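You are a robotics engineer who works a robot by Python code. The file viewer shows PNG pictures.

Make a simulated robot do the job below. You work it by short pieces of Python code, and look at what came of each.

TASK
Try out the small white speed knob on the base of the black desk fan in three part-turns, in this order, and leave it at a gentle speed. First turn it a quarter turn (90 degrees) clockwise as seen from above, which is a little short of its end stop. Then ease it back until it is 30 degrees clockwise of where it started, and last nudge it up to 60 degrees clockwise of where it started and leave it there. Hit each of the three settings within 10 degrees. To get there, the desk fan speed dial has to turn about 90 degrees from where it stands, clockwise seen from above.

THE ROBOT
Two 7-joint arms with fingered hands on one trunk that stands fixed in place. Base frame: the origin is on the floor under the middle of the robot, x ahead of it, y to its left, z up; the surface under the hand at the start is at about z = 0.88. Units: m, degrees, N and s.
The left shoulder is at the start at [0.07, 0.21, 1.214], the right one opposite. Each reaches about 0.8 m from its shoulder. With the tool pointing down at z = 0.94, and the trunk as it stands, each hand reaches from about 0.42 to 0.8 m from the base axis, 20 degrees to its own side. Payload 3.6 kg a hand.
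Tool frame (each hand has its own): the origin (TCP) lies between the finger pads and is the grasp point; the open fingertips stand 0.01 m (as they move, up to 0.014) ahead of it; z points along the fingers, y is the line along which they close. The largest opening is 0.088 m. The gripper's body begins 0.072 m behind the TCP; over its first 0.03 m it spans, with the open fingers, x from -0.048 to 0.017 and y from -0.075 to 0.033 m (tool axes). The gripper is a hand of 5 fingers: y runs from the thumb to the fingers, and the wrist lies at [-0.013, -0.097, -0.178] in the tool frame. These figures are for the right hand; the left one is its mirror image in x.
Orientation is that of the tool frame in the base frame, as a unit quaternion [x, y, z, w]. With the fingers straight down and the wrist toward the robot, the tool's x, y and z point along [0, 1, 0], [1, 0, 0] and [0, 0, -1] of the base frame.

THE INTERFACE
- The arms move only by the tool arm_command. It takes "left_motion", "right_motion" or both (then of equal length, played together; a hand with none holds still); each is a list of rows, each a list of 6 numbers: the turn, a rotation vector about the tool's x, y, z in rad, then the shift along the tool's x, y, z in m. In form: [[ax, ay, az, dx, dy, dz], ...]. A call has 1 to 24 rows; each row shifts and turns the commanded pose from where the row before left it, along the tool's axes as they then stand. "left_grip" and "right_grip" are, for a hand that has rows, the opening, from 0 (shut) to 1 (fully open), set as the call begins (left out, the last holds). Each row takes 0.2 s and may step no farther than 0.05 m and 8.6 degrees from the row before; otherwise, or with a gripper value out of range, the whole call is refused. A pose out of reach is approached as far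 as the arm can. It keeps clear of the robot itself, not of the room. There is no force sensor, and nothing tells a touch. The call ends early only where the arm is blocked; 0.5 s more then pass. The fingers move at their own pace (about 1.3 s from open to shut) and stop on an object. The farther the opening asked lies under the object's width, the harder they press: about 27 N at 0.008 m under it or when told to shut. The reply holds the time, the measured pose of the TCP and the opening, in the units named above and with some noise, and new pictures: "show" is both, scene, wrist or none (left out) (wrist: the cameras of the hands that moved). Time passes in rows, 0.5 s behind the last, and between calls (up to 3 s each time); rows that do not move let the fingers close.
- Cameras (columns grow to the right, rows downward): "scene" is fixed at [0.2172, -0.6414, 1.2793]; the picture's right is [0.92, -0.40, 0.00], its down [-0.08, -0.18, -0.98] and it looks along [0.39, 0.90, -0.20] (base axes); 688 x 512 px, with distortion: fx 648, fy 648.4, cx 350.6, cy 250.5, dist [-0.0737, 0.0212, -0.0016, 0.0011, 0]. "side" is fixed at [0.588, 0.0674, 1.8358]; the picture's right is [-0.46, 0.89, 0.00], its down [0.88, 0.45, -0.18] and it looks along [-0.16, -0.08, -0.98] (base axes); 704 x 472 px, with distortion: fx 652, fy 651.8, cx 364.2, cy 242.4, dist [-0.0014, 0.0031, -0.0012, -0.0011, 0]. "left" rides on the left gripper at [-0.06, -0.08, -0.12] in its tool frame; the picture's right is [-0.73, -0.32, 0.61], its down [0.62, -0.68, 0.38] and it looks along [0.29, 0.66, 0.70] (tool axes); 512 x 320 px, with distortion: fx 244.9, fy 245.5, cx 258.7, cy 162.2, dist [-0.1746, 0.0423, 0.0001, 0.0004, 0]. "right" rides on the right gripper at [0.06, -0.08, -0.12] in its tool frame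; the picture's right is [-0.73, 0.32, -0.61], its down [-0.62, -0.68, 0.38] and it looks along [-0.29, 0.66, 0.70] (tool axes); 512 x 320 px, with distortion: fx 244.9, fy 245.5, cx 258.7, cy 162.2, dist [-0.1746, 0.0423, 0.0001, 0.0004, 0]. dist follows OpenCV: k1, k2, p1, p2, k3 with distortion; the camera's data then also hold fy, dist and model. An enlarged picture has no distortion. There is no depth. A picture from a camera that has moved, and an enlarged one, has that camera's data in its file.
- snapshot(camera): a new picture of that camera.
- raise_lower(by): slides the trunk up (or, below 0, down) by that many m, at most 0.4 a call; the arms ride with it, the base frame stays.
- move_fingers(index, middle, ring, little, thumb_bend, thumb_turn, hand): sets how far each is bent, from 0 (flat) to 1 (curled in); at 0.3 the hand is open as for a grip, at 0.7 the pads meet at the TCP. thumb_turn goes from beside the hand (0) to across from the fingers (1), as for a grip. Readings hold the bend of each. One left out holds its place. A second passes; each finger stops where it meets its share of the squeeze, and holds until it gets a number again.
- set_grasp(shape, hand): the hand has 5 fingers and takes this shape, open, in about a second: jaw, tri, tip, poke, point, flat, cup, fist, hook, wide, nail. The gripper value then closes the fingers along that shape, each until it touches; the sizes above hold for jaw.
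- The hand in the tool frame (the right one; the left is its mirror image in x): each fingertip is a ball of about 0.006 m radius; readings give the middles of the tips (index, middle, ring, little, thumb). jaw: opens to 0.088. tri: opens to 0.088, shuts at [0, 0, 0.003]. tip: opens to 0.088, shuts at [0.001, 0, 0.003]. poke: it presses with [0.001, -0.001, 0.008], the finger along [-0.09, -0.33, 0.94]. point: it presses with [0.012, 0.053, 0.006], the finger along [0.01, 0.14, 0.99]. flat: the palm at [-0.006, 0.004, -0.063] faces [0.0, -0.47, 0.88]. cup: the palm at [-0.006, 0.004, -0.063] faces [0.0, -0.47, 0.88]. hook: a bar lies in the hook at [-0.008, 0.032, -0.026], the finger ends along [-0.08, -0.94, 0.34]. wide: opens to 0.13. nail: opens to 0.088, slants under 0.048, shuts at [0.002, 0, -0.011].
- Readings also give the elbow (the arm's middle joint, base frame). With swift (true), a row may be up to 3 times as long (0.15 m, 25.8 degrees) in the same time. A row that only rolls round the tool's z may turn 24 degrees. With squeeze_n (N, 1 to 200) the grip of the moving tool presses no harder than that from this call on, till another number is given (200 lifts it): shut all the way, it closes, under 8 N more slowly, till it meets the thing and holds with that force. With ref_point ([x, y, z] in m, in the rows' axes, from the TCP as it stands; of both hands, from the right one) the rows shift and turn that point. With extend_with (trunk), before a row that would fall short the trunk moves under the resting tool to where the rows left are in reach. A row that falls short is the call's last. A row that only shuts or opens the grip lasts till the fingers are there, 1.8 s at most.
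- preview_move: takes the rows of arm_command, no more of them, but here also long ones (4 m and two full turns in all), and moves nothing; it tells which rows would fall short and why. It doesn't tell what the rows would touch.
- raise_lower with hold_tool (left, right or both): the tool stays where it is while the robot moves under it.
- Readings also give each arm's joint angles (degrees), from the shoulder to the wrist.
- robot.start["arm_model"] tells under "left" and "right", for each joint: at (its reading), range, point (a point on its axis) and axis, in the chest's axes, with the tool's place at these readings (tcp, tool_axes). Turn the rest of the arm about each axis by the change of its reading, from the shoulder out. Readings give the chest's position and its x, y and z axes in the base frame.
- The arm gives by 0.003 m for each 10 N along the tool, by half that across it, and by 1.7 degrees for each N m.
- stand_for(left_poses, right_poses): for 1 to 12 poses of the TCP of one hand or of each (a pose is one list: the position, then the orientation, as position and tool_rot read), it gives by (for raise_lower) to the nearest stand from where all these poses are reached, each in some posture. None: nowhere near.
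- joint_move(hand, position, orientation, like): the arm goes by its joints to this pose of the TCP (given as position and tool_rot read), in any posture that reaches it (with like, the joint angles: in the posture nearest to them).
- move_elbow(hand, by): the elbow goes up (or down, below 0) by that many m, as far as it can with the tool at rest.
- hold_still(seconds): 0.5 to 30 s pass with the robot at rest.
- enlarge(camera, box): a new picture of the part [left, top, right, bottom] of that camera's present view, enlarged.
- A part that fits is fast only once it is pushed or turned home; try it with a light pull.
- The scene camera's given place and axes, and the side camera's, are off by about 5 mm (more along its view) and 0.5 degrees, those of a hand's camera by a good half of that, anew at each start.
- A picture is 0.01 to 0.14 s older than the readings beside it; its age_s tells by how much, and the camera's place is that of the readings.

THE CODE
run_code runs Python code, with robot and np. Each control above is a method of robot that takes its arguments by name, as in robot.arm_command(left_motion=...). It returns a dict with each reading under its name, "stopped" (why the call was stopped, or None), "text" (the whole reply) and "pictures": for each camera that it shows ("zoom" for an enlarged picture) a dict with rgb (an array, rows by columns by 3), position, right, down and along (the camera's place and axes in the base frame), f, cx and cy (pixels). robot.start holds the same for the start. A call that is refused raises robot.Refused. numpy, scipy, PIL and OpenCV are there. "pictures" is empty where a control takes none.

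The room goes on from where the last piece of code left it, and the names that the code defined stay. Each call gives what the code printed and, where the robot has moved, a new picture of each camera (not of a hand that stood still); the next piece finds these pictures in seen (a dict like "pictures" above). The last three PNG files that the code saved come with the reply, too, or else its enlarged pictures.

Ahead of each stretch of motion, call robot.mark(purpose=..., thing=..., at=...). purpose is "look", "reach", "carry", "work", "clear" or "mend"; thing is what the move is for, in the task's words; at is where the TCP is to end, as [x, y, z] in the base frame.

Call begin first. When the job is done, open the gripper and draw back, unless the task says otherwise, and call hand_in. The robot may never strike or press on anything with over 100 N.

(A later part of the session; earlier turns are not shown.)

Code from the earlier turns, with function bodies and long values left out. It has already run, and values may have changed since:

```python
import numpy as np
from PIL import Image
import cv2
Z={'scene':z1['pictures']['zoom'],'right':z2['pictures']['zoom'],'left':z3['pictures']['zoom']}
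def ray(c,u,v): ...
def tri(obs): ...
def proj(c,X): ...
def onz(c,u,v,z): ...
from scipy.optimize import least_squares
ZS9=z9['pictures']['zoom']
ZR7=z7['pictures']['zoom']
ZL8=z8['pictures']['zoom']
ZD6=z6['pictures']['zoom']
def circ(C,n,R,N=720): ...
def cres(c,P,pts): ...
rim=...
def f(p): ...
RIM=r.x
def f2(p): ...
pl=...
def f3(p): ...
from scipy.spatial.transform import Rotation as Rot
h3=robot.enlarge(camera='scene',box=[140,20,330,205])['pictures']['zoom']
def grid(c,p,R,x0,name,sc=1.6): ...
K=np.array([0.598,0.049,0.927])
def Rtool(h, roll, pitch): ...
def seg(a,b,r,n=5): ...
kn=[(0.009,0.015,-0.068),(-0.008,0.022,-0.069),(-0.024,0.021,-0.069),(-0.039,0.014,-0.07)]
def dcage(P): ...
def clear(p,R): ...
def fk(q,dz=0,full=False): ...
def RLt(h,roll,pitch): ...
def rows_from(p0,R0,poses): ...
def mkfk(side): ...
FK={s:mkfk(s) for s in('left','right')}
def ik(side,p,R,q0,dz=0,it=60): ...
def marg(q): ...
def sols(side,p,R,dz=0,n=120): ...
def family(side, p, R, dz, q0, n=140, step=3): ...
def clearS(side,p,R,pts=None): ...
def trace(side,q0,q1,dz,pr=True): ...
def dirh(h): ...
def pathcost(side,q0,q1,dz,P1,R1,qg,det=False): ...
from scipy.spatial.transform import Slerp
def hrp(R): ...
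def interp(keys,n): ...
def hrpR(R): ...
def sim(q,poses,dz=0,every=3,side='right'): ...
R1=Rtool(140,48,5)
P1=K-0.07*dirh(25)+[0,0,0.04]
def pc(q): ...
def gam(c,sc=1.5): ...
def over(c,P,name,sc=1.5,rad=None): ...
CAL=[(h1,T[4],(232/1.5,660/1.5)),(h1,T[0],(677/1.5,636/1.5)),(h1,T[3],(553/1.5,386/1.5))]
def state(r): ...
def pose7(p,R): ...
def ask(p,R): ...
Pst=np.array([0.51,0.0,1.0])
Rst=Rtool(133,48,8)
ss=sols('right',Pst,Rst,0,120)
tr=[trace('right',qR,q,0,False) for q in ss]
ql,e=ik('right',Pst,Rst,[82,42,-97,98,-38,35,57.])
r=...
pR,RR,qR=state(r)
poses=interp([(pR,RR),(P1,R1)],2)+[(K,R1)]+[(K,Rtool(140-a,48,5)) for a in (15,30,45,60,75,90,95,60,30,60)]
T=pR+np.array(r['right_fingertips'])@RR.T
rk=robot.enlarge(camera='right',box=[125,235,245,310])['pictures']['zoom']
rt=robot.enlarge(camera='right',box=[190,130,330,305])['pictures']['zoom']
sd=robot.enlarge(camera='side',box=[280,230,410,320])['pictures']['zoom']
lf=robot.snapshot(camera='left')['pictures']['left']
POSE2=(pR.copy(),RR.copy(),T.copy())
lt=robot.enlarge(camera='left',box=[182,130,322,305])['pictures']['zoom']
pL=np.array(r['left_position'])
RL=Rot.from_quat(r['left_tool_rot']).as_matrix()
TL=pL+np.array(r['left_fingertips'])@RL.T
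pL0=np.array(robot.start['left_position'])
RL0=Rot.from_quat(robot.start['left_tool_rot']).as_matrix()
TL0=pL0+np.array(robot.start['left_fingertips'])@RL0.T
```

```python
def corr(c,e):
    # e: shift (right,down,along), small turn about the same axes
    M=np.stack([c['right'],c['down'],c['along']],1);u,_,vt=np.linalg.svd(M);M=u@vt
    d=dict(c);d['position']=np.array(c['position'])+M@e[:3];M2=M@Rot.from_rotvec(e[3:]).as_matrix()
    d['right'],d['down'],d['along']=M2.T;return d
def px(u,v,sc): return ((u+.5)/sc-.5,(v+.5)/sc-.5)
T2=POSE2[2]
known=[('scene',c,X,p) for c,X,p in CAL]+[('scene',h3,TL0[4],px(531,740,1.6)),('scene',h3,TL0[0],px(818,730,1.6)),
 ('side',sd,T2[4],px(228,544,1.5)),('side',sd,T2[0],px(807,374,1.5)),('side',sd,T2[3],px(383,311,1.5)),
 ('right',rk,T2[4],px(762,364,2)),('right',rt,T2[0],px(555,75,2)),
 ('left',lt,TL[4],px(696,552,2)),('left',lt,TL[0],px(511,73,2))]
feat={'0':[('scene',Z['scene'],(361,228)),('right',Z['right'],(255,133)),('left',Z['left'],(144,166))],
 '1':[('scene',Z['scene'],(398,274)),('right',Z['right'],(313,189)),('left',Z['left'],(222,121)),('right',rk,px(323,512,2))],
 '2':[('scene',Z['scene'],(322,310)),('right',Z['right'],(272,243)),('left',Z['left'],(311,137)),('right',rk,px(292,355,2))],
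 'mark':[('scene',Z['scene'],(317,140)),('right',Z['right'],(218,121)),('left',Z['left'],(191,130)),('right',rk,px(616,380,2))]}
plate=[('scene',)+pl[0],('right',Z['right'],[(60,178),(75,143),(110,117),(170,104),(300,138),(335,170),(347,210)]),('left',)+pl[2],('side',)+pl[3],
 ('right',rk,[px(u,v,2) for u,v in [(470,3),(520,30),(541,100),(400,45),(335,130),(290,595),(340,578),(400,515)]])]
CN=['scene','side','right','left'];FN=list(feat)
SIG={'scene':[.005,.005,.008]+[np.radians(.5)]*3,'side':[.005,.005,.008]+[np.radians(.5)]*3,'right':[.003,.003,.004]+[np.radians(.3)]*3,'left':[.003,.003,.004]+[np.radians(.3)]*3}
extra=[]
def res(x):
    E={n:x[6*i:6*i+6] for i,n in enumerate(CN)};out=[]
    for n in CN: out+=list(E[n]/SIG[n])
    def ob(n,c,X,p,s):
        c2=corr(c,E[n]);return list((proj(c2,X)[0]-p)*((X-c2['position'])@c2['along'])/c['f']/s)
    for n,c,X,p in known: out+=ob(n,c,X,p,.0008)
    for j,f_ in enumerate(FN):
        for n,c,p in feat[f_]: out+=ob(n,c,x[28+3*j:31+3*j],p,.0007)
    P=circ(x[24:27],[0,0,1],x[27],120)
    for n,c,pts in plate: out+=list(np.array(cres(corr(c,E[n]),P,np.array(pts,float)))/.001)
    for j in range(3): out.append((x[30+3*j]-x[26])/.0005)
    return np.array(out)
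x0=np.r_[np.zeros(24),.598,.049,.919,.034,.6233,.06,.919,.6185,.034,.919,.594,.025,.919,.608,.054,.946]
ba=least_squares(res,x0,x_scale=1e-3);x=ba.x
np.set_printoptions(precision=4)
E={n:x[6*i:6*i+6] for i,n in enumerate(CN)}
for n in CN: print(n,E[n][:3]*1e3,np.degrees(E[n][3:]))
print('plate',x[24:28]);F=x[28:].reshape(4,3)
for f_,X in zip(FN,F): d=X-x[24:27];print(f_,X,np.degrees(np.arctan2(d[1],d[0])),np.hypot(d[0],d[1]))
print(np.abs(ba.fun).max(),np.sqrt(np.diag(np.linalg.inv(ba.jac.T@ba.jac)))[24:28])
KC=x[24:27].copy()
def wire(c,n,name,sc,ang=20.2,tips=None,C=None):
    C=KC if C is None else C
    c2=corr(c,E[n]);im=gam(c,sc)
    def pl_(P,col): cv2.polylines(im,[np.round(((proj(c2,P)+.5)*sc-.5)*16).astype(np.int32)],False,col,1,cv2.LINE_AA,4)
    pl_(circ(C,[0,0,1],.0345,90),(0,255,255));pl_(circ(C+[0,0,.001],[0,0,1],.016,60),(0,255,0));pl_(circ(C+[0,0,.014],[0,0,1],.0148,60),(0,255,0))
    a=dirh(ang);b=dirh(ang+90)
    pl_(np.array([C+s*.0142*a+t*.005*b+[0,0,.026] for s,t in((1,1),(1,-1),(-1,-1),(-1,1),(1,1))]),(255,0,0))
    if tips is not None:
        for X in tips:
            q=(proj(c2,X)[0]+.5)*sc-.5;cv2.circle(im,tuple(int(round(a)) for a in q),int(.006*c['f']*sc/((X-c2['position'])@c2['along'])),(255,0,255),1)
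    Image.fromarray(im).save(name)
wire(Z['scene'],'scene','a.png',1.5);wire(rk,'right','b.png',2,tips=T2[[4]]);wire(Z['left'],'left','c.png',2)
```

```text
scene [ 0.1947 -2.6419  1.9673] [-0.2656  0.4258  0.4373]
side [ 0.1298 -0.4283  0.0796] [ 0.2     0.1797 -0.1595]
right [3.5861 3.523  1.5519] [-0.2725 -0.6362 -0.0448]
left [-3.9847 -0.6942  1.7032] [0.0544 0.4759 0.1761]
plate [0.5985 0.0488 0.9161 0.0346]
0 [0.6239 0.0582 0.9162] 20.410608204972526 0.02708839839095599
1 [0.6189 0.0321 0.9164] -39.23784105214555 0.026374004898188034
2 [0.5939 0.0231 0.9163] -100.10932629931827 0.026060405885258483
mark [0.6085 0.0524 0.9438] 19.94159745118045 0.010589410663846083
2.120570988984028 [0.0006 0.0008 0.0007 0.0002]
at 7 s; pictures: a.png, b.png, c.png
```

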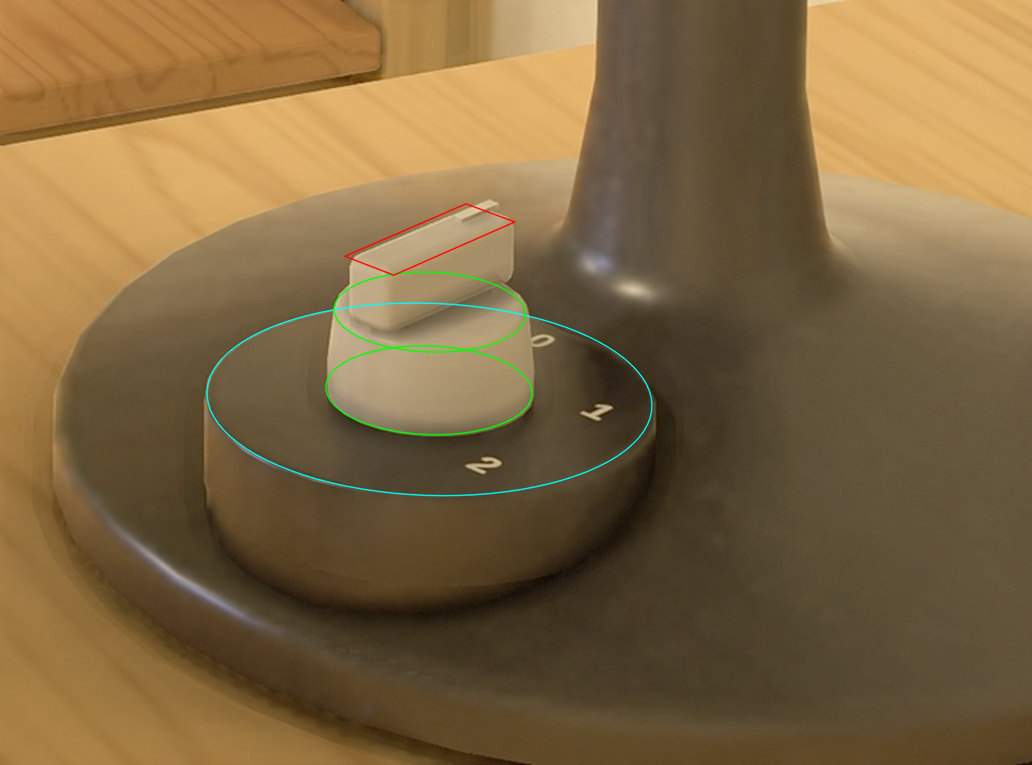

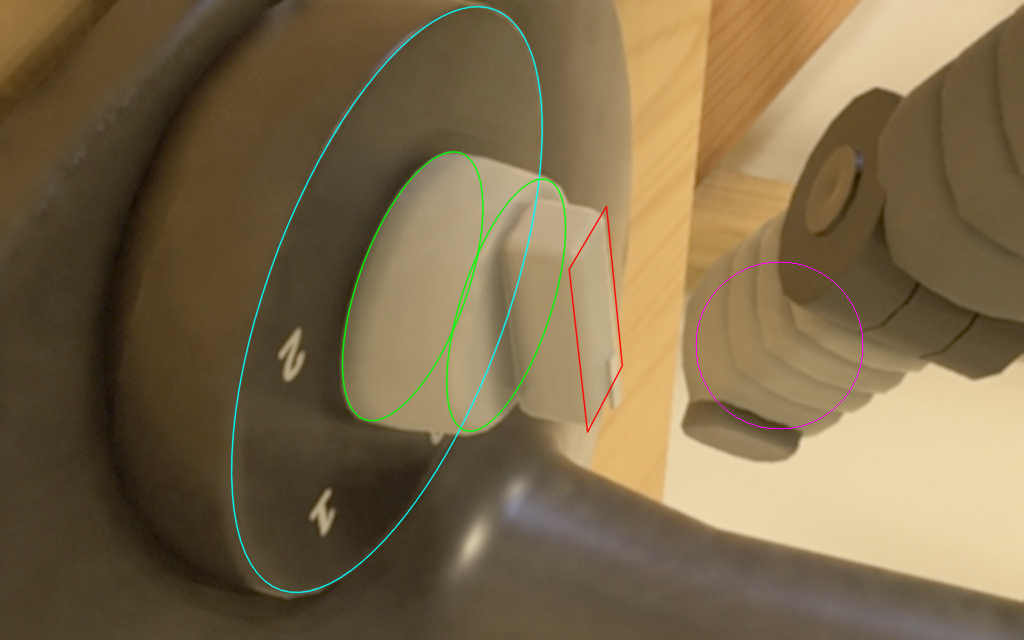

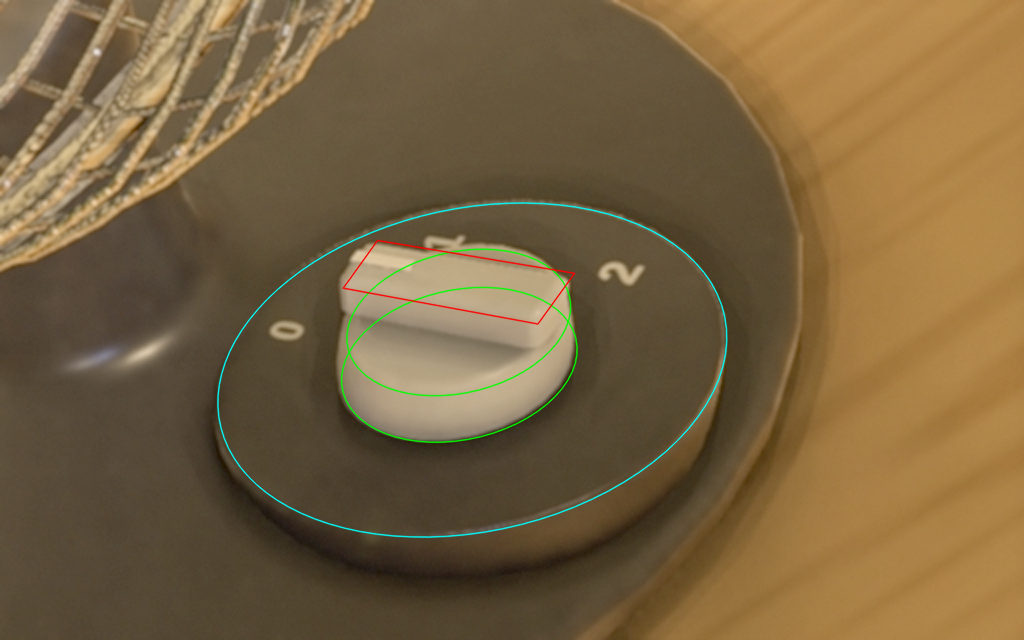

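```python
nm={id(ZS9):'scene',id(ZD6):'side',id(ZR7):'right',id(ZL8):'left'}
rimc=[(corr(c,E[nm[id(c)]]),pts) for c,pts in rim]
def f(p):
    n=[np.cos(p[3])*np.cos(p[5]),np.sin(p[3])*np.cos(p[5]),np.sin(p[5])]
    P=circ(p[:3],n,p[4],240);return np.concatenate([cres(c,P,np.array(pts,float)) for c,pts in rimc])
rr_=least_squares(f,RIM);print(rr_.x,np.abs(rr_.fun).max());RIM=rr_.x
# hand model for the tip shape
body=[];fing=[]
pip=[(0.005,0.026,-0.032),(-0.009,0.026,-0.031),(-0.023,0.026,-0.034),(-0.036,0.02,-0.04)]
for k_,p_ in zip(kn,pip):
    body+=seg(k_,(-0.013+(k_[0]+0.013)*.6,-0.045,-0.112),0.012,8)+seg(k_,p_,0.009)
for p_ in pip[1:]: fing+=seg(p_,(p_[0],0.003,p_[2]+0.002),0.007)
fing+=seg(pip[0],(0,0.03,0.007),0.007)+seg((0.003,-0.04,-0.05),(0,-0.03,0.007),0.008)
body+=seg((0.005,-0.035,-0.08),(0.003,-0.04,-0.05),0.014)
body+=seg((-0.013,-0.066,-0.136),(-0.013,-0.097,-0.178),0.042)+seg((0.06,-0.08,-0.12),(0.065,-0.09,-0.135),0.018,2)
body=np.array(body);fing=np.array(fing)
G=np.array([KC[0],KC[1],0.9255]);K=G.copy()
for roll in (44,48,52):
  for pitch in (0,2,5):
    s=''
    for h0 in (135,140,145):
        c=np.min([clear(G-Rtool(h,roll,pitch)@[0,0,.007],Rtool(h,roll,pitch)) for h in np.linspace(h0,h0-92,16)],0)
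        s+=' | %d: %3.0f %3.0f %3.0f'%(h0,c[0]*1e3,c[1]*1e3,c[3]*1e3)
    print(roll,pitch,s)
for h0 in (140,145):
    R1=Rtool(h0,48,2)
    poses=[(G-R1@[0,0,.007]-0.03*dirh(h0-90)+[0,0,.017],R1)]+[(G-Rtool(h0-a,48,2)@[0,0,.007],Rtool(h0-a,48,2)) for a in (0,15,30,45,60,75,90,95,60,30,60)]
    print(robot.preview_move(right_motion=rows_from(pR,RR,poses))['text'].split('\n')[0])
```

```text
[0.6268 0.0579 1.1445 0.3333 0.1325 0.0138] 0.0039680265615536755
44 0  | 135:   3  14  35 | 140:   5  16  35 | 145:   6  18  35
44 2  | 135:   4  14  32 | 140:   6  16  32 | 145:   7  18  32
44 5  | 135:   6  14  28 | 140:   7  16  28 | 145:   9  18  28
48 0  | 135:   7  14  26 | 140:   9  16  26 | 145:  10  18  26
48 2  | 135:   8  14  23 | 140:  10  16  23 | 145:  11  18  23
48 5  | 135:  10  14  19 | 140:  11  16  19 | 145:  13  18  19
52 0  | 135:  11  14  16 | 140:  13  16  16 | 145:  15  18  16
52 2  | 135:  12  14  14 | 140:  14  16  14 | 145:  16  18  14
52 5  | 135:  14  14   9 | 140:  16  16   9 | 145:  17  18   9
every row is in reach
every row is in reach
at 7 s; pictures: scene, side
```

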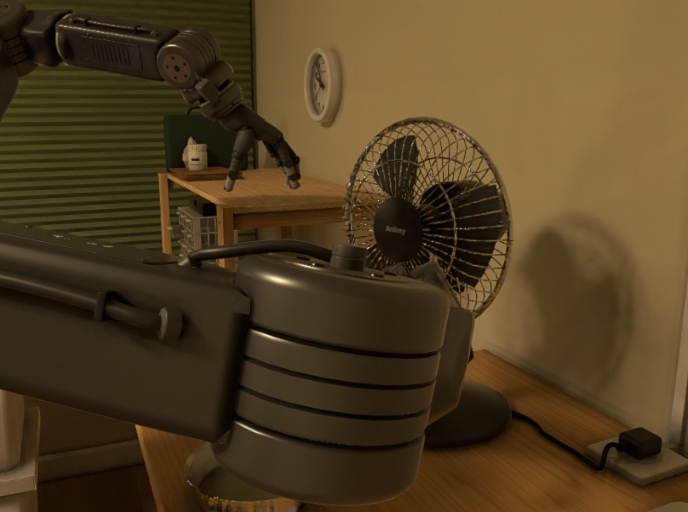

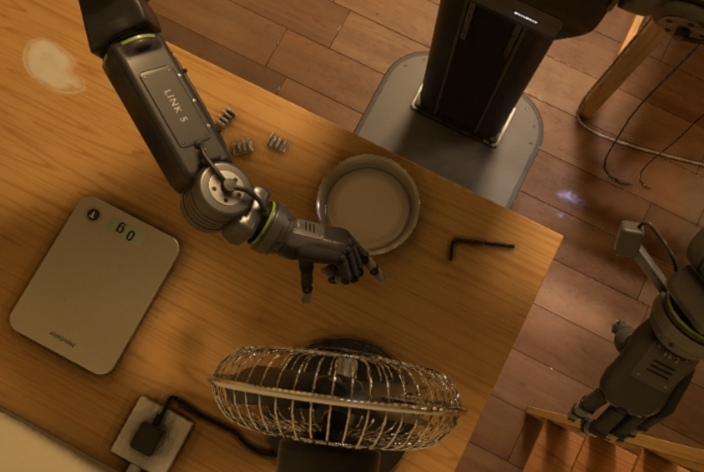

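```python
H0,ROLL,PIT=142,50,3
R1=Rtool(H0,ROLL,PIT)
Pg=G-R1@[0,0,.0075]+[0,0,0.002]
ctrl=Pg-0.05*dirh(H0-90)+[0,0,0.022]
N=10;sl=Slerp([0,1],Rot.from_matrix([RR,R1]));poses=[]
for i in range(1,N+1):
    u=i/N;t=0.5*(1-np.cos(np.pi*u))*0.6+0.4*np.sin(np.pi*u/2)
    poses.append(((1-t)**2*pR+2*t*(1-t)*ctrl+t*t*Pg,sl(min(1,t*1.3)).as_matrix()))
for p,R in poses:
    tp=p+np.array([[0,.0325,.007],[0,-.0325,.007]])@R.T
    print(p,clear(p,R),np.linalg.norm(tp[:,:2]-KC[:2],axis=1),tp[:,2])
rows=rows_from(pR,RR,poses)
print(robot.preview_move(right_motion=rows)['text'])
robot.mark(purpose='reach',thing='white speed knob of the desk fan',at=[float(a) for a in Pg])
r=robot.arm_command(right_motion=rows,right_grip=0.6);print(r['text'])
pR,RR,qR=state(r);T=pR+np.array(r['right_fingertips'])@RR.T
print(Pg,pR,hrpR(RR),T[[0,4]],T[[0,4]].mean(0))
def zoomat(cam,X,w,h):
    c=robot.snapshot(camera=cam)['pictures'][cam];u,v=proj(corr(c,E[cam]),X)[0];H,W=c['rgb'].shape[:2]
    l=int(np.clip(u-w/2,0,W-w));t=int(np.clip(v-h/2,0,H-h))
    return robot.enlarge(camera=cam,box=[l,t,l+w,t+h])['pictures']['zoom']
def look(ang,r):
    pR,RR,qR=state(r);T=pR+np.array(r['right_fingertips'])@RR.T;X=KC+[0,0,.014]
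    a=zoomat('right',X,160,100);b=zoomat('left',X,86,54);c=zoomat('scene',X,115,86)
    wire(a,'right','a.png',2,ang,T[[0,4]]);wire(b,'left','b.png',2,ang,T[[0,4]]);wire(c,'scene','c.png',1.5,ang,T[[0,4]])
    return a,b,c
L0=look(20.2,r)
```

```text
[0.5181 0.0019 0.9923] [0.0741 0.12   0.119  0.0872] [0.1013 0.0859] [0.9919 0.9835]
[0.5288 0.0036 0.9836] [0.0654 0.1098 0.1105 0.0827] [0.0911 0.0774] [0.9829 0.9752]
[0.5409 0.0066 0.9739] [0.057  0.0978 0.1011 0.0803] [0.0794 0.0677] [0.9727 0.9659]
[0.5534 0.0113 0.9639] [0.0492 0.0844 0.0916 0.081 ] [0.067  0.0577] [0.9623 0.9565]
[0.5654 0.0174 0.9546] [0.0417 0.0707 0.0828 0.0831] [0.0551 0.0482] [0.9525 0.9477]
[0.5758 0.0246 0.9466] [0.0377 0.0575 0.0753 0.0854] [0.0449 0.0405] [0.944  0.9402]
[0.5842 0.0319 0.9403] [0.0345 0.0461 0.0693 0.0891] [0.0375 0.0355] [0.9375 0.9341]
[0.5903 0.0382 0.9358] [0.0289 0.0373 0.0648 0.0927] [0.0336 0.0332] [0.933  0.9296]
[0.594  0.0426 0.9332] [0.0259 0.0316 0.0621 0.0954] [0.0325 0.0325] [0.9304 0.927 ]
[0.5952 0.0441 0.9323] [0.0247 0.0297 0.0613 0.0963] [0.0324 0.0325] [0.9295 0.9261]
every row is in reach
right fingertips at the last pose, as now bent (base frame): [[0.558, 0.075, 0.935], [0.583, 0.02, 0.965], [0.588, 0.021, 0.978], [0.591, 0.021, 0.99], [0.635, 0.013, 0.93]]
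time_s: 10.3
left_position: [0.4876, 0.2793, 1.1833]
left_tool_rot: [0.707, 0.707, -0.001, -0.001]
left_opening: 0.088
left_shape: jaw
left_bend: [0.3, 0.3, 0.3, 0.3, 0.3, 0.97]
left_fingertips: [[-0.0054, 0.0489, 0.0021], [0.0093, 0.0498, 0.004], [0.0239, 0.0497, 0.0], [0.0359, 0.0482, -0.0158], [0.0, -0.0497, 0.0009]]
left_joint angles: [-13.9, 126.7, 25.1, 118.2, 97.3, -52.5, 49.4]
left_elbow: [0.1456, 0.4484, 1.3965]
right_position: [0.5955, 0.0436, 0.9343]
right_tool_rot: [-0.389, 0.819, 0.207, 0.369]
right_opening: 0.0543
right_shape: tip
right_bend: [0.46, 0.93, 0.95, 0.96, 0.44, 0.99]
right_fingertips: [[-0.0001, 0.0319, 0.0035], [-0.0069, -0.003, -0.0407], [-0.0208, -0.0065, -0.0468], [-0.0306, -0.007, -0.0524], [0.0006, -0.0336, 0.0035]]
right_joint angles: [72.7, 17.9, -89.3, 55.6, -37.1, 56.8, 32.0]
right_elbow: [0.3588, -0.2796, 1.1289]
right joints allow a turn about the tool's z of: [170.0, -190.0]
trunk travel left (down, up): [-0.75, 0.19]
chest position: [0.003, 0.0016, 1.2144]
chest axes: [[1.0, 0.0, -0.0029], [0.0, 1.0, -0.0009], [0.0029, 0.0009, 1.0]]
[0.5952 0.0441 0.9323] [0.5955 0.0436 0.9343] [142.1997  49.9663   2.9766] [[0.5719 0.0654 0.9338]
 [0.6233 0.0249 0.9298]] [0.5976 0.0451 0.9318]
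at 10 s; pictures: scene, right, side, a.png, b.png, c.png
```

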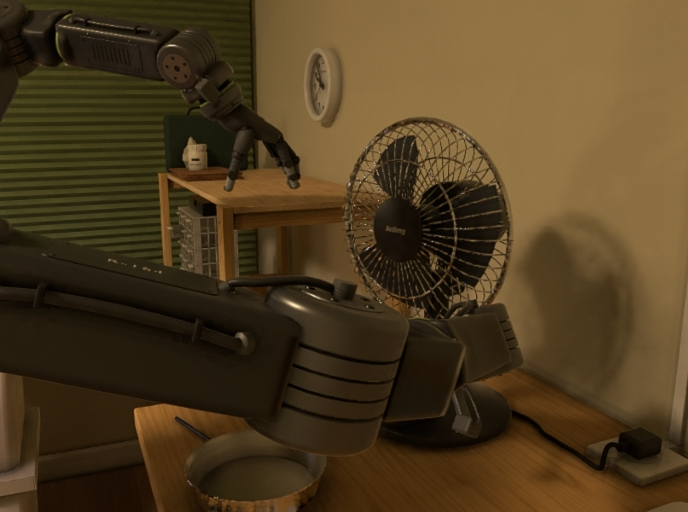

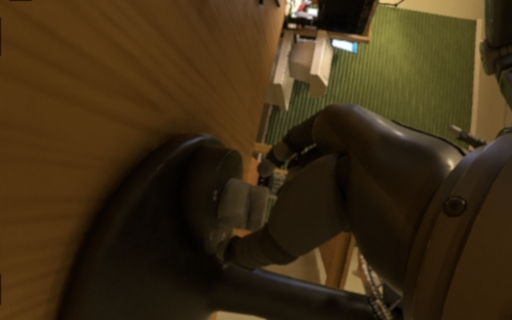

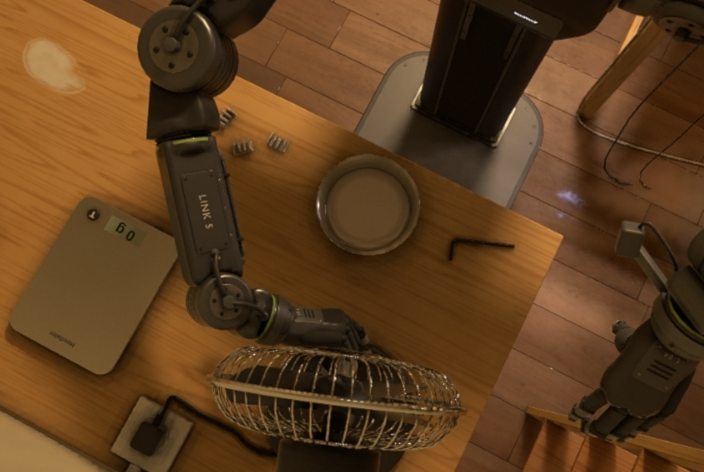

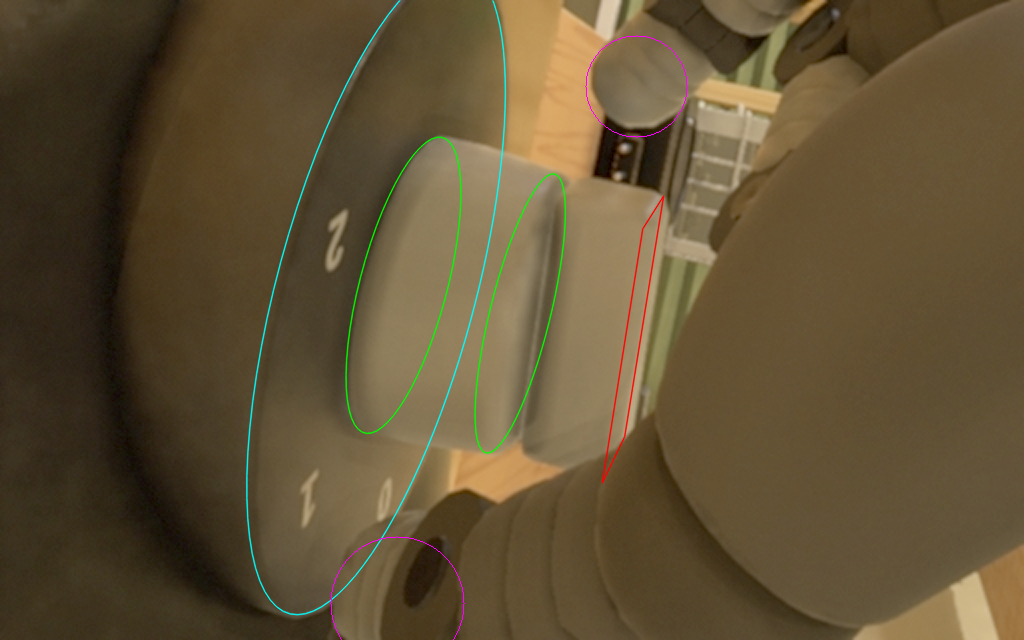

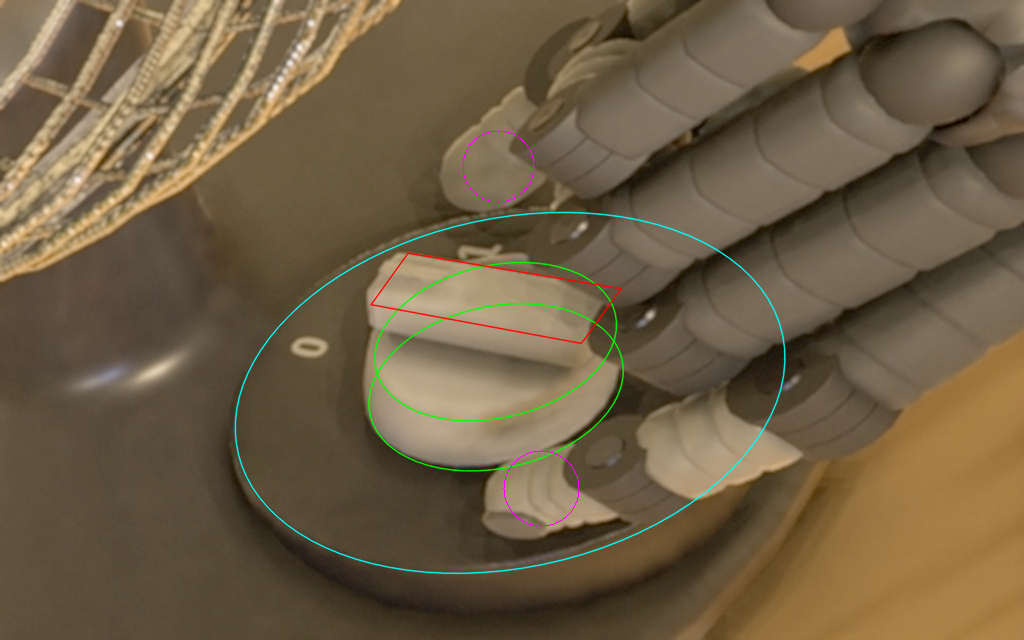

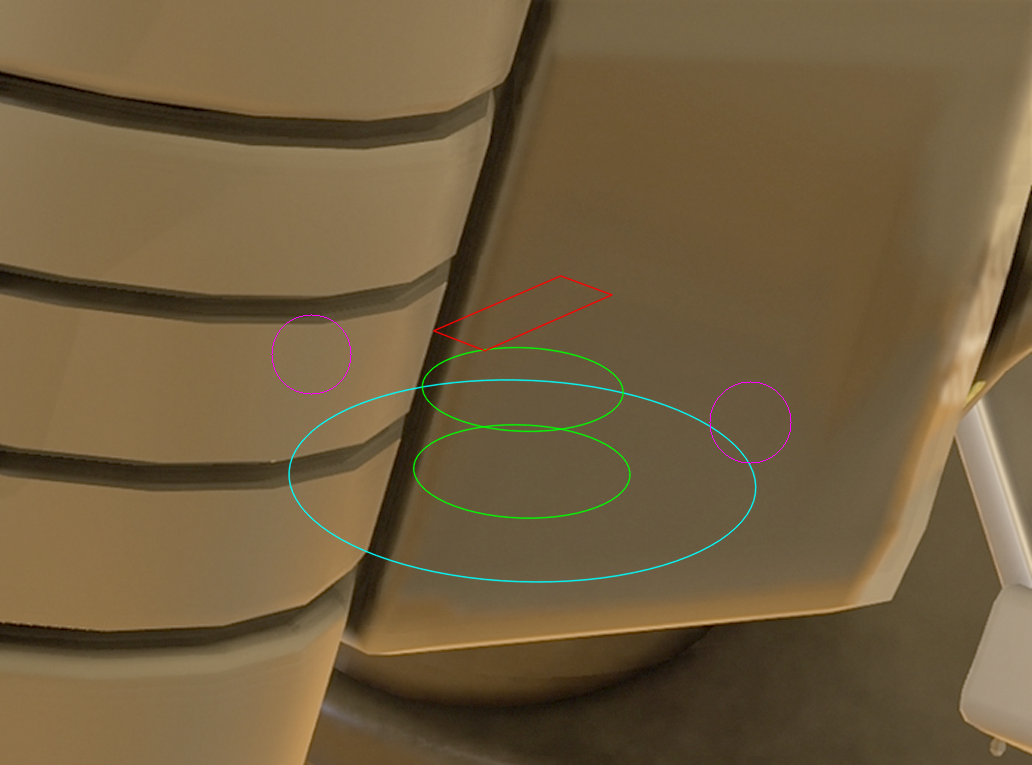

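```python
PIT=2
R1=Rtool(H0,ROLL,PIT)
OFF=np.array([0.0002,-0.0008,0.0045])   # point between the tips, tool frame
G=np.array([KC[0],KC[1],0.9247])
Pg=G-R1@OFF
sl=Slerp([0,1],Rot.from_matrix([RR,R1]))
poses=[(pR+(Pg-pR)*t,sl(t).as_matrix()) for t in (0.6,1.0)]
print(Pg-pR)
r=robot.arm_command(right_motion=rows_from(pR,RR,poses));
pR,RR,qR=state(r);T=pR+np.array(r['right_fingertips'])@RR.T
print(r['stopped'],Pg,pR,hrpR(RR),T[[0,4]],T[[0,4]].mean(0),r['right_fingertips'])
def look(ang,r,scene=True):
    pR,RR,qR=state(r);T=pR+np.array(r['right_fingertips'])@RR.T;X=KC+[0,0,.014]
    a=zoomat('right',X,160,110);b=zoomat('left',X,86,54);c=None
    wire(a,'right','a.png',2,ang,T[[0,4]]);wire(b,'left','b.png',2,ang,T[[0,4]])
    if scene: c=zoomat('scene',X,115,86);wire(c,'scene','c.png',1.5,ang,T[[0,4]])
    return a,b,c
L1=look(20.2,r,False)
```

```text
[ 0.0004  0.003  -0.0065]
None [0.5959 0.0466 0.9278] [0.5958 0.0463 0.9266] [141.8646  50.2873   2.0098] [[0.5724 0.0682 0.9256]
 [0.6236 0.0274 0.9227]] [0.598  0.0478 0.9241] [[-0.0001, 0.0319, 0.0035], [-0.0069, -0.003, -0.0407], [-0.0208, -0.0065, -0.0468], [-0.0306, -0.007, -0.0524], [0.0006, -0.0336, 0.0035]]
at 11 s; pictures: scene, right, side, a.png, b.png
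```

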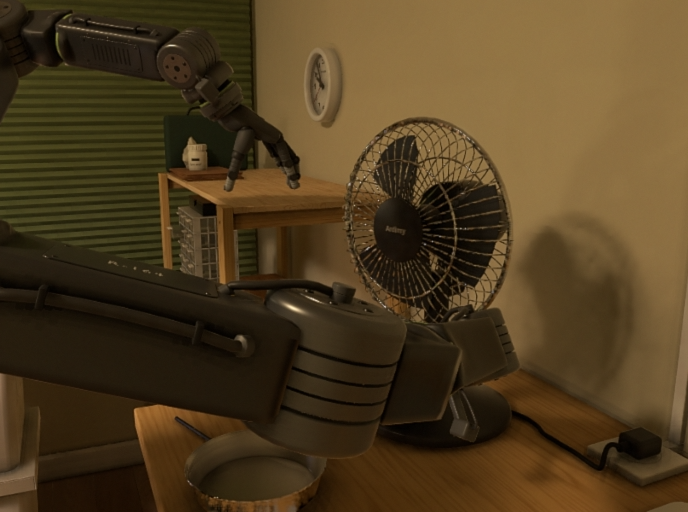

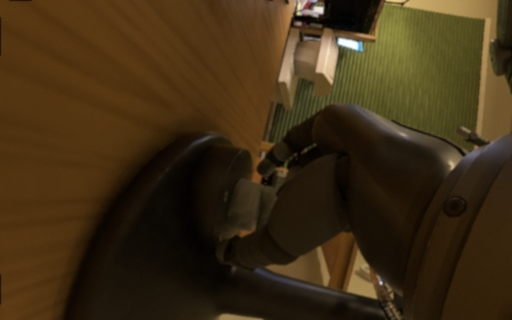

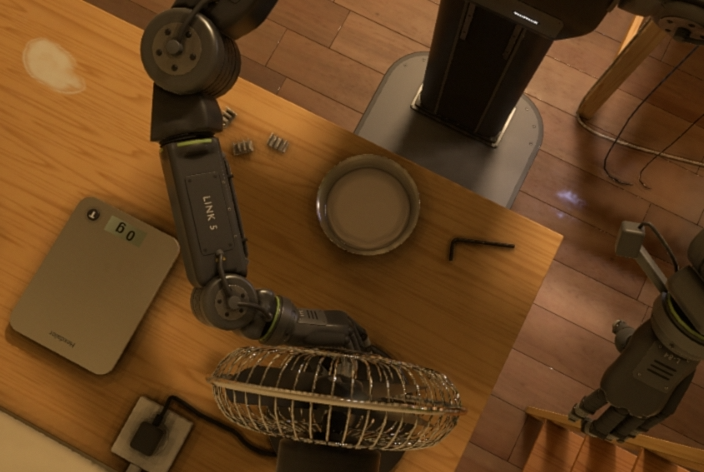

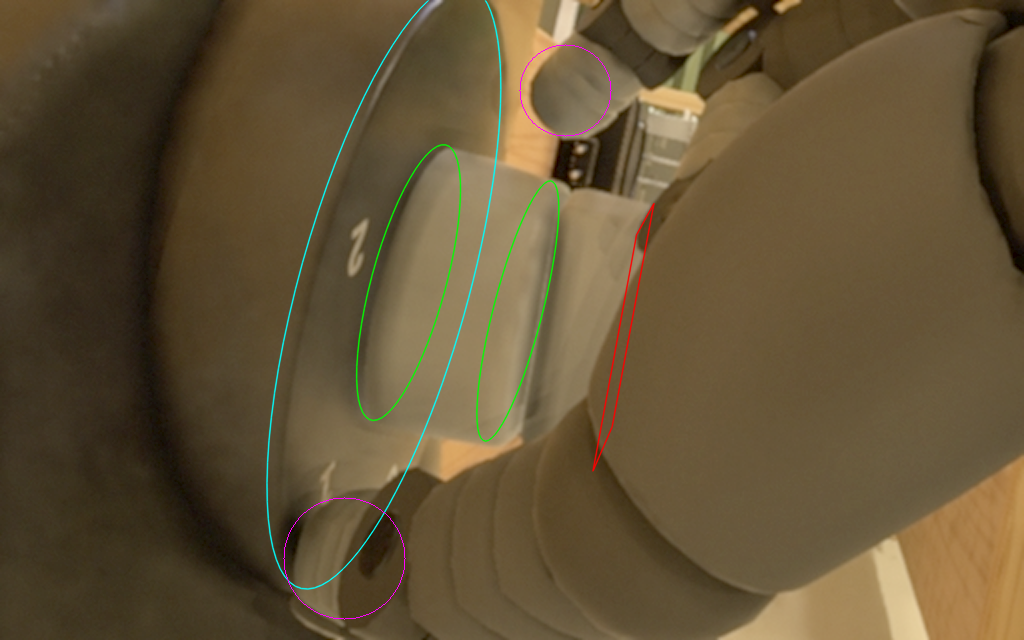

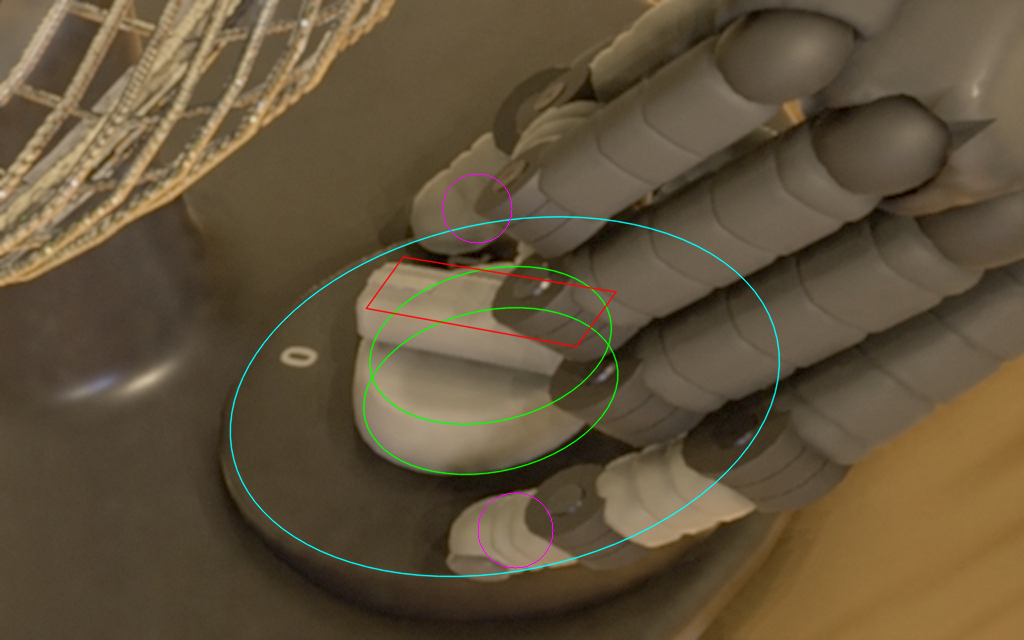

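```python
d=RR.T@np.array([0,0,0.001])
r=robot.arm_command(right_motion=[[0,0,0]+[float(a) for a in d],[0]*6,[0]*6,[0]*6],right_grip=0.0,squeeze_n=14);print(r['text'])
pR,RR,qR=state(r);T=pR+np.array(r['right_fingertips'])@RR.T
print(pR,hrpR(RR),T[[0,4]],T[[0,4]].mean(0),np.linalg.norm(T[0]-T[4]))
L2=look(20.2,r,False)
```

```text
time_s: 12.6
left_position: [0.4865, 0.2792, 1.183]
left_tool_rot: [0.707, 0.707, -0.001, -0.001]
left_opening: 0.088
left_shape: jaw
left_bend: [0.3, 0.3, 0.3, 0.3, 0.3, 0.97]
left_fingertips: [[-0.0054, 0.0489, 0.0021], [0.0093, 0.0498, 0.004], [0.0239, 0.0497, 0.0], [0.0359, 0.0482, -0.0158], [0.0, -0.0497, 0.0009]]
left_joint angles: [-13.9, 126.7, 25.1, 118.2, 97.3, -52.5, 49.4]
left_elbow: [0.1456, 0.4484, 1.3965]
right_position: [0.5953, 0.0454, 0.9283]
right_tool_rot: [-0.388, 0.818, 0.199, 0.375]
right_opening: 0.0281
right_shape: tip
right_bend: [0.58, 0.93, 0.95, 0.96, 0.57, 1.0]
right_fingertips: [[0.0, 0.0187, 0.0034], [-0.0069, -0.003, -0.0407], [-0.0208, -0.0065, -0.0468], [-0.0306, -0.007, -0.0524], [-0.0001, -0.022, 0.003]]
right_joint angles: [72.3, 17.5, -89.6, 55.6, -37.8, 55.3, 31.7]
right_elbow: [0.3562, -0.2751, 1.1234]
right joints allow a turn about the tool's z of: [170.0, -190.0]
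trunk travel left (down, up): [-0.75, 0.19]
chest position: [0.0028, 0.0019, 1.2145]
chest axes: [[1.0, 0.0, -0.0028], [0.0, 1.0, -0.0009], [0.0028, 0.0009, 1.0]]
[0.5953 0.0454 0.9283] [141.6809  50.2162   1.981 ] [[0.5822 0.0591 0.9268]
 [0.614  0.0337 0.9257]] [0.5981 0.0464 0.9262] 0.04070208839850848
at 13 s; pictures: scene, right, side, a.png, b.png
```

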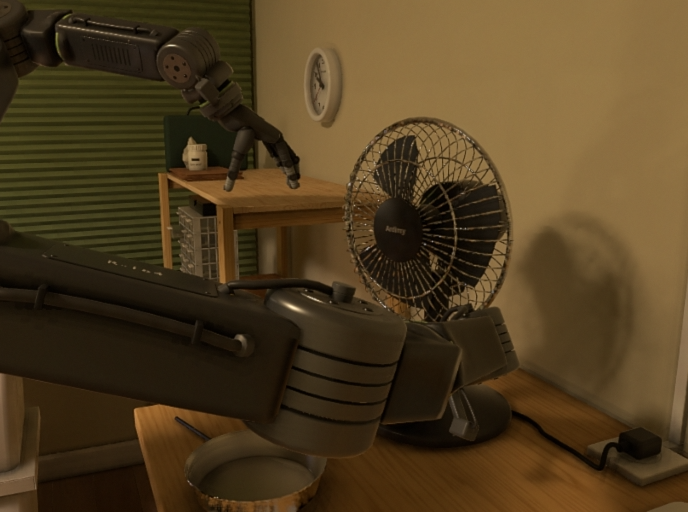

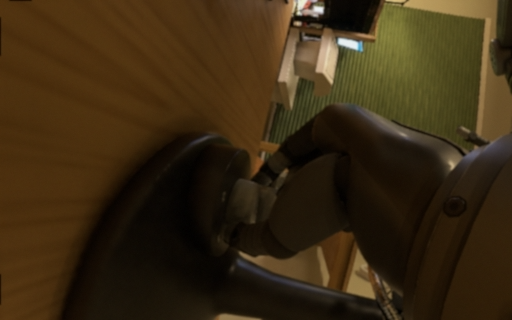

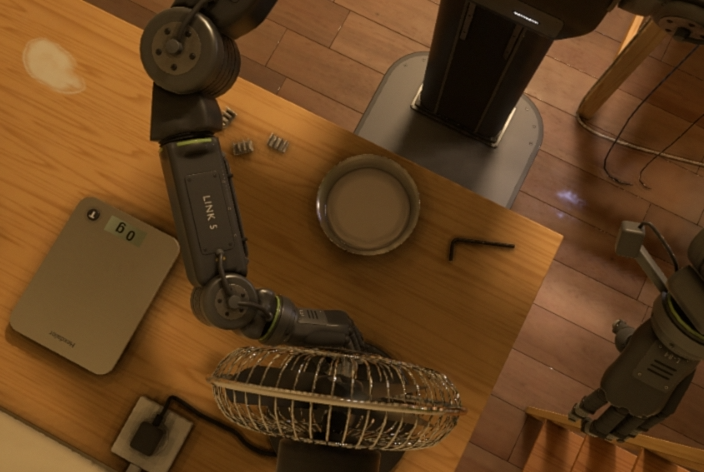

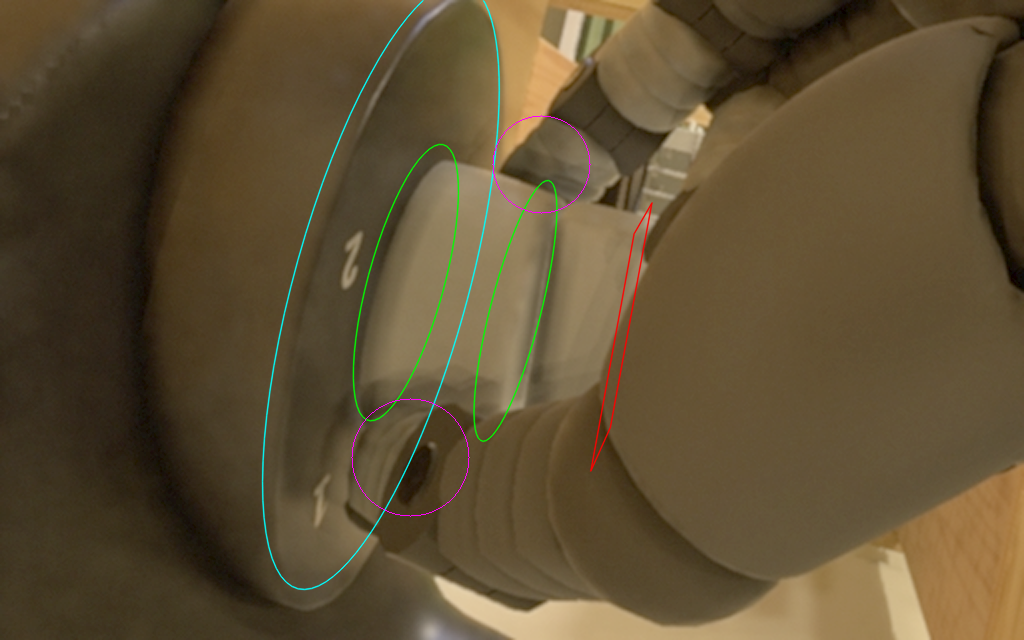

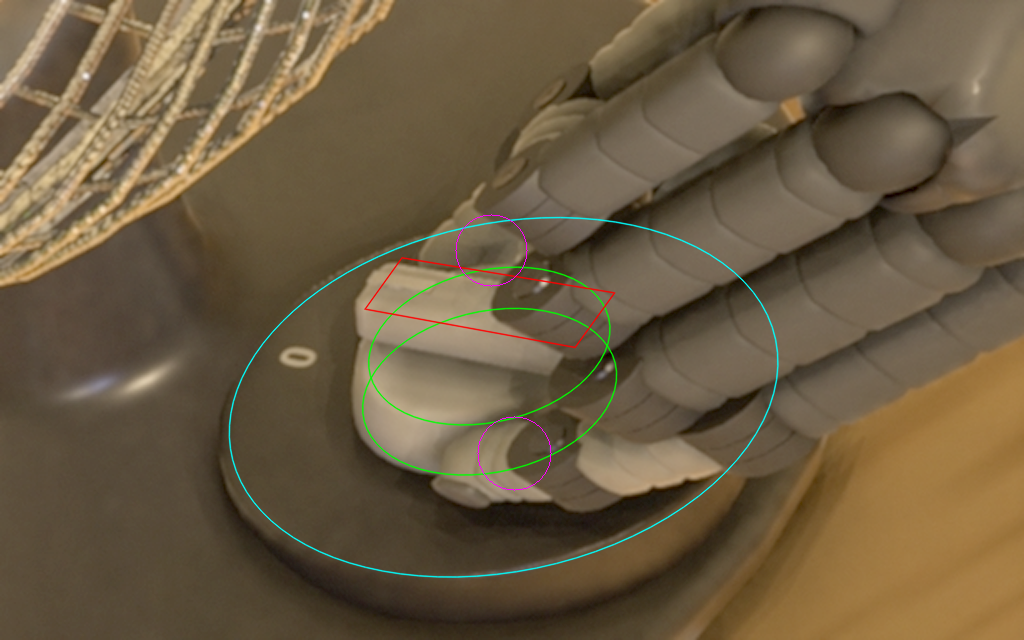

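```python
Rg=Rtool(141.8,50.2,2.0)
AX=Rg.T@np.array([0,0,-1.])     # clockwise from above, tool frame
REF=Rg.T@(0.0041*dirh(51.8)-0.0012*dirh(141.8)+np.array([0,0,-0.002]))
print(AX,REF)
def turn_rows(deg,n):
    w=np.sin(np.pi*(np.arange(n)+0.5)/n)**0.6;w/=w.sum();rows=[]
    for a in np.radians(deg)*w:
        Rr=Rot.from_rotvec(AX*a);rows.append([float(v) for v in list(AX*a)+list(REF-Rr.apply(REF))])
    return rows
rows=turn_rows(90,18)
print(np.degrees([np.linalg.norm(x[:3]) for x in rows]).round(1))
print(robot.preview_move(right_motion=rows)['text'])
print(robot.preview_move(right_motion=rows+turn_rows(-60,4)+turn_rows(30,2))['text'])
q=qR.copy()
for a in range(5,95,5):
    R=Rtool(141.8-a,50.2,2);q,e=ik('right',G-R@REF,R,q);print(a,q.round(0),FK['right'](q)[2][3])
```

```text
[ 0.7678 -0.0349  0.6397] [-0.0011 -0.0013  0.0044]
[1.6 3.  4.1 4.9 5.5 6.  6.4 6.7 6.8 6.8 6.7 6.4 6.  5.5 4.9 4.1 3.  1.6]
every row is in reach
right fingertips at the last pose, as now bent (base frame): [[0.61, 0.066, 0.927], [0.574, 0.065, 0.959], [0.574, 0.06, 0.974], [0.575, 0.058, 0.985], [0.585, 0.034, 0.925]]
every row is in reach
right fingertips at the last pose, as now bent (base frame): [[0.6, 0.069, 0.927], [0.569, 0.05, 0.959], [0.572, 0.046, 0.974], [0.574, 0.045, 0.985], [0.594, 0.029, 0.925]]
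5 [ 72.  19. -91.  61. -39.  48.  36.] [ 0.3543 -0.2858  1.1226]
10 [ 73.  22. -92.  66. -40.  40.  41.] [ 0.3518 -0.2973  1.1249]
15 [ 74.  23. -95.  71. -42.  33.  46.] [ 0.3504 -0.3059  1.1293]
20 [ 75.  24. -98.  76. -44.  25.  53.] [ 0.3506 -0.3115  1.1369]
25 [  78.   25. -104.   79.  -45.   17.   60.] [ 0.3531 -0.3135  1.1493]
30 [  83.   24. -111.   83.  -46.    7.   68.] [ 0.3582 -0.3098  1.1692]
35 [  89.   21. -121.   85.  -44.   -3.   75.] [ 0.3653 -0.2971  1.1968]
40 [  95.   16. -130.   88.  -38.  -12.   80.] [ 0.3709 -0.2766  1.2243]
45 [ 100.   12. -137.   90.  -30.  -20.   81.] [ 0.3735 -0.2551  1.244 ]
50 [ 102.    8. -141.   91.  -21.  -26.   81.] [ 0.3742 -0.235   1.2573]
55 [ 104.    4. -143.   92.  -13.  -31.   81.] [ 0.3737 -0.2165  1.2664]
60 [ 105.    1. -145.   93.   -6.  -35.   81.] [ 0.3725 -0.1991  1.2725]
65 [ 106.   -2. -146.   93.    1.  -39.   80.] [ 0.3706 -0.1828  1.2766]
70 [ 107.   -5. -146.   92.    8.  -42.   80.] [ 0.3683 -0.1675  1.2788]
75 [ 107.   -8. -147.   91.   15.  -45.   79.] [ 0.3657 -0.1532  1.2795]
80 [ 107.  -10. -146.   90.   22.  -48.   79.] [ 0.363  -0.14    1.2789]
85 [ 107.  -13. -146.   88.   29.  -51.   77.] [ 0.3603 -0.1279  1.2768]
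90 [ 106.  -15. -146.   86.   35.  -53.   76.] [ 0.3577 -0.1171  1.2734]
at 13 s; pictures: scene, side
```

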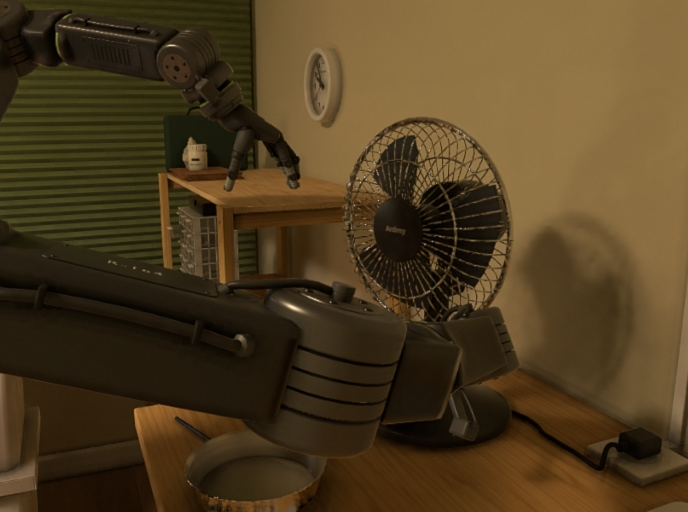

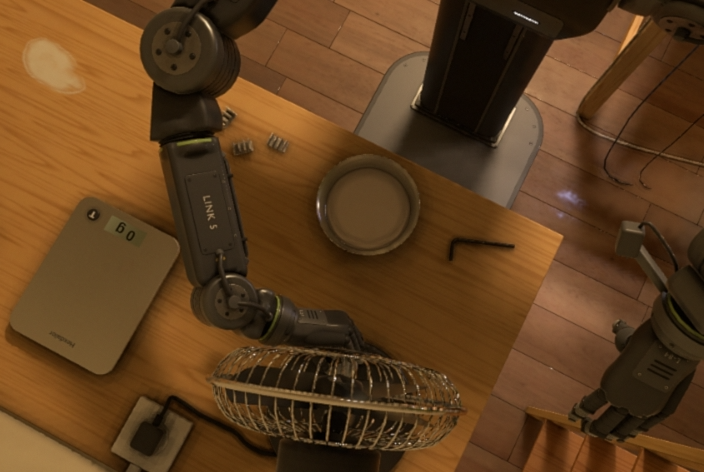

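```python
def tcp_at(a): return [float(v) for v in G+[0,0,0.001]-Rtool(141.8-a,50.2,2)@REF]
robot.mark(purpose='work',thing='white speed knob: quarter turn clockwise to 90 degrees',at=tcp_at(90))
r=robot.arm_command(right_motion=rows);print(r['text'])
pR,RR,qR=state(r);T=pR+np.array(r['right_fingertips'])@RR.T
print(pR,hrpR(RR),T[[0,4]],T[[0,4]].mean(0),pR+RR@REF)
L3=look(20.2-90,r)
```

```text
time_s: 16.8
left_position: [0.4869, 0.279, 1.1829]
left_tool_rot: [0.707, 0.707, -0.001, -0.001]
left_opening: 0.088
left_shape: jaw
left_bend: [0.3, 0.3, 0.3, 0.3, 0.3, 0.97]
left_fingertips: [[-0.0054, 0.0489, 0.0021], [0.0093, 0.0498, 0.004], [0.0239, 0.0497, 0.0], [0.0359, 0.0482, -0.0158], [0.0, -0.0497, 0.0009]]
left_joint angles: [-13.8, 126.7, 25.4, 118.0, 97.6, -52.8, 49.1]
left_elbow: [0.1421, 0.4496, 1.3957]
right_position: [0.5951, 0.0515, 0.928]
right_tool_rot: [0.3, 0.855, -0.125, 0.405]
right_opening: 0.0218
right_shape: tip
right_bend: [0.6, 1.0, 1.0, 1.0, 0.56, 1.0]
right_fingertips: [[-0.0005, 0.0156, 0.0027], [-0.0075, -0.0032, -0.049], [-0.0211, -0.0042, -0.055], [-0.0311, -0.0046, -0.0594], [0.0006, -0.0194, 0.0015]]
right_joint angles: [88.9, 2.9, -119.1, 87.2, 22.0, -66.0, 49.3]
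right_elbow: [0.3769, -0.2019, 1.1907]
right joints allow a turn about the tool's z of: [20.0, -100.0]
trunk travel left (down, up): [-0.75, 0.19]
chest position: [0.0043, 0.0014, 1.2118]
chest axes: [[1.0, -0.0001, -0.0032], [0.0001, 1.0, -0.0007], [0.0032, 0.0007, 1.0]]
[0.5951 0.0515 0.928 ] [52.1136 50.1174  1.675 ] [[0.6066 0.0624 0.9271]
 [0.5838 0.0358 0.926 ]] [0.5952 0.0491 0.9266] [0.5976 0.048  0.926 ]
at 18 s; pictures: scene, right, side, a.png, b.png, c.png
```

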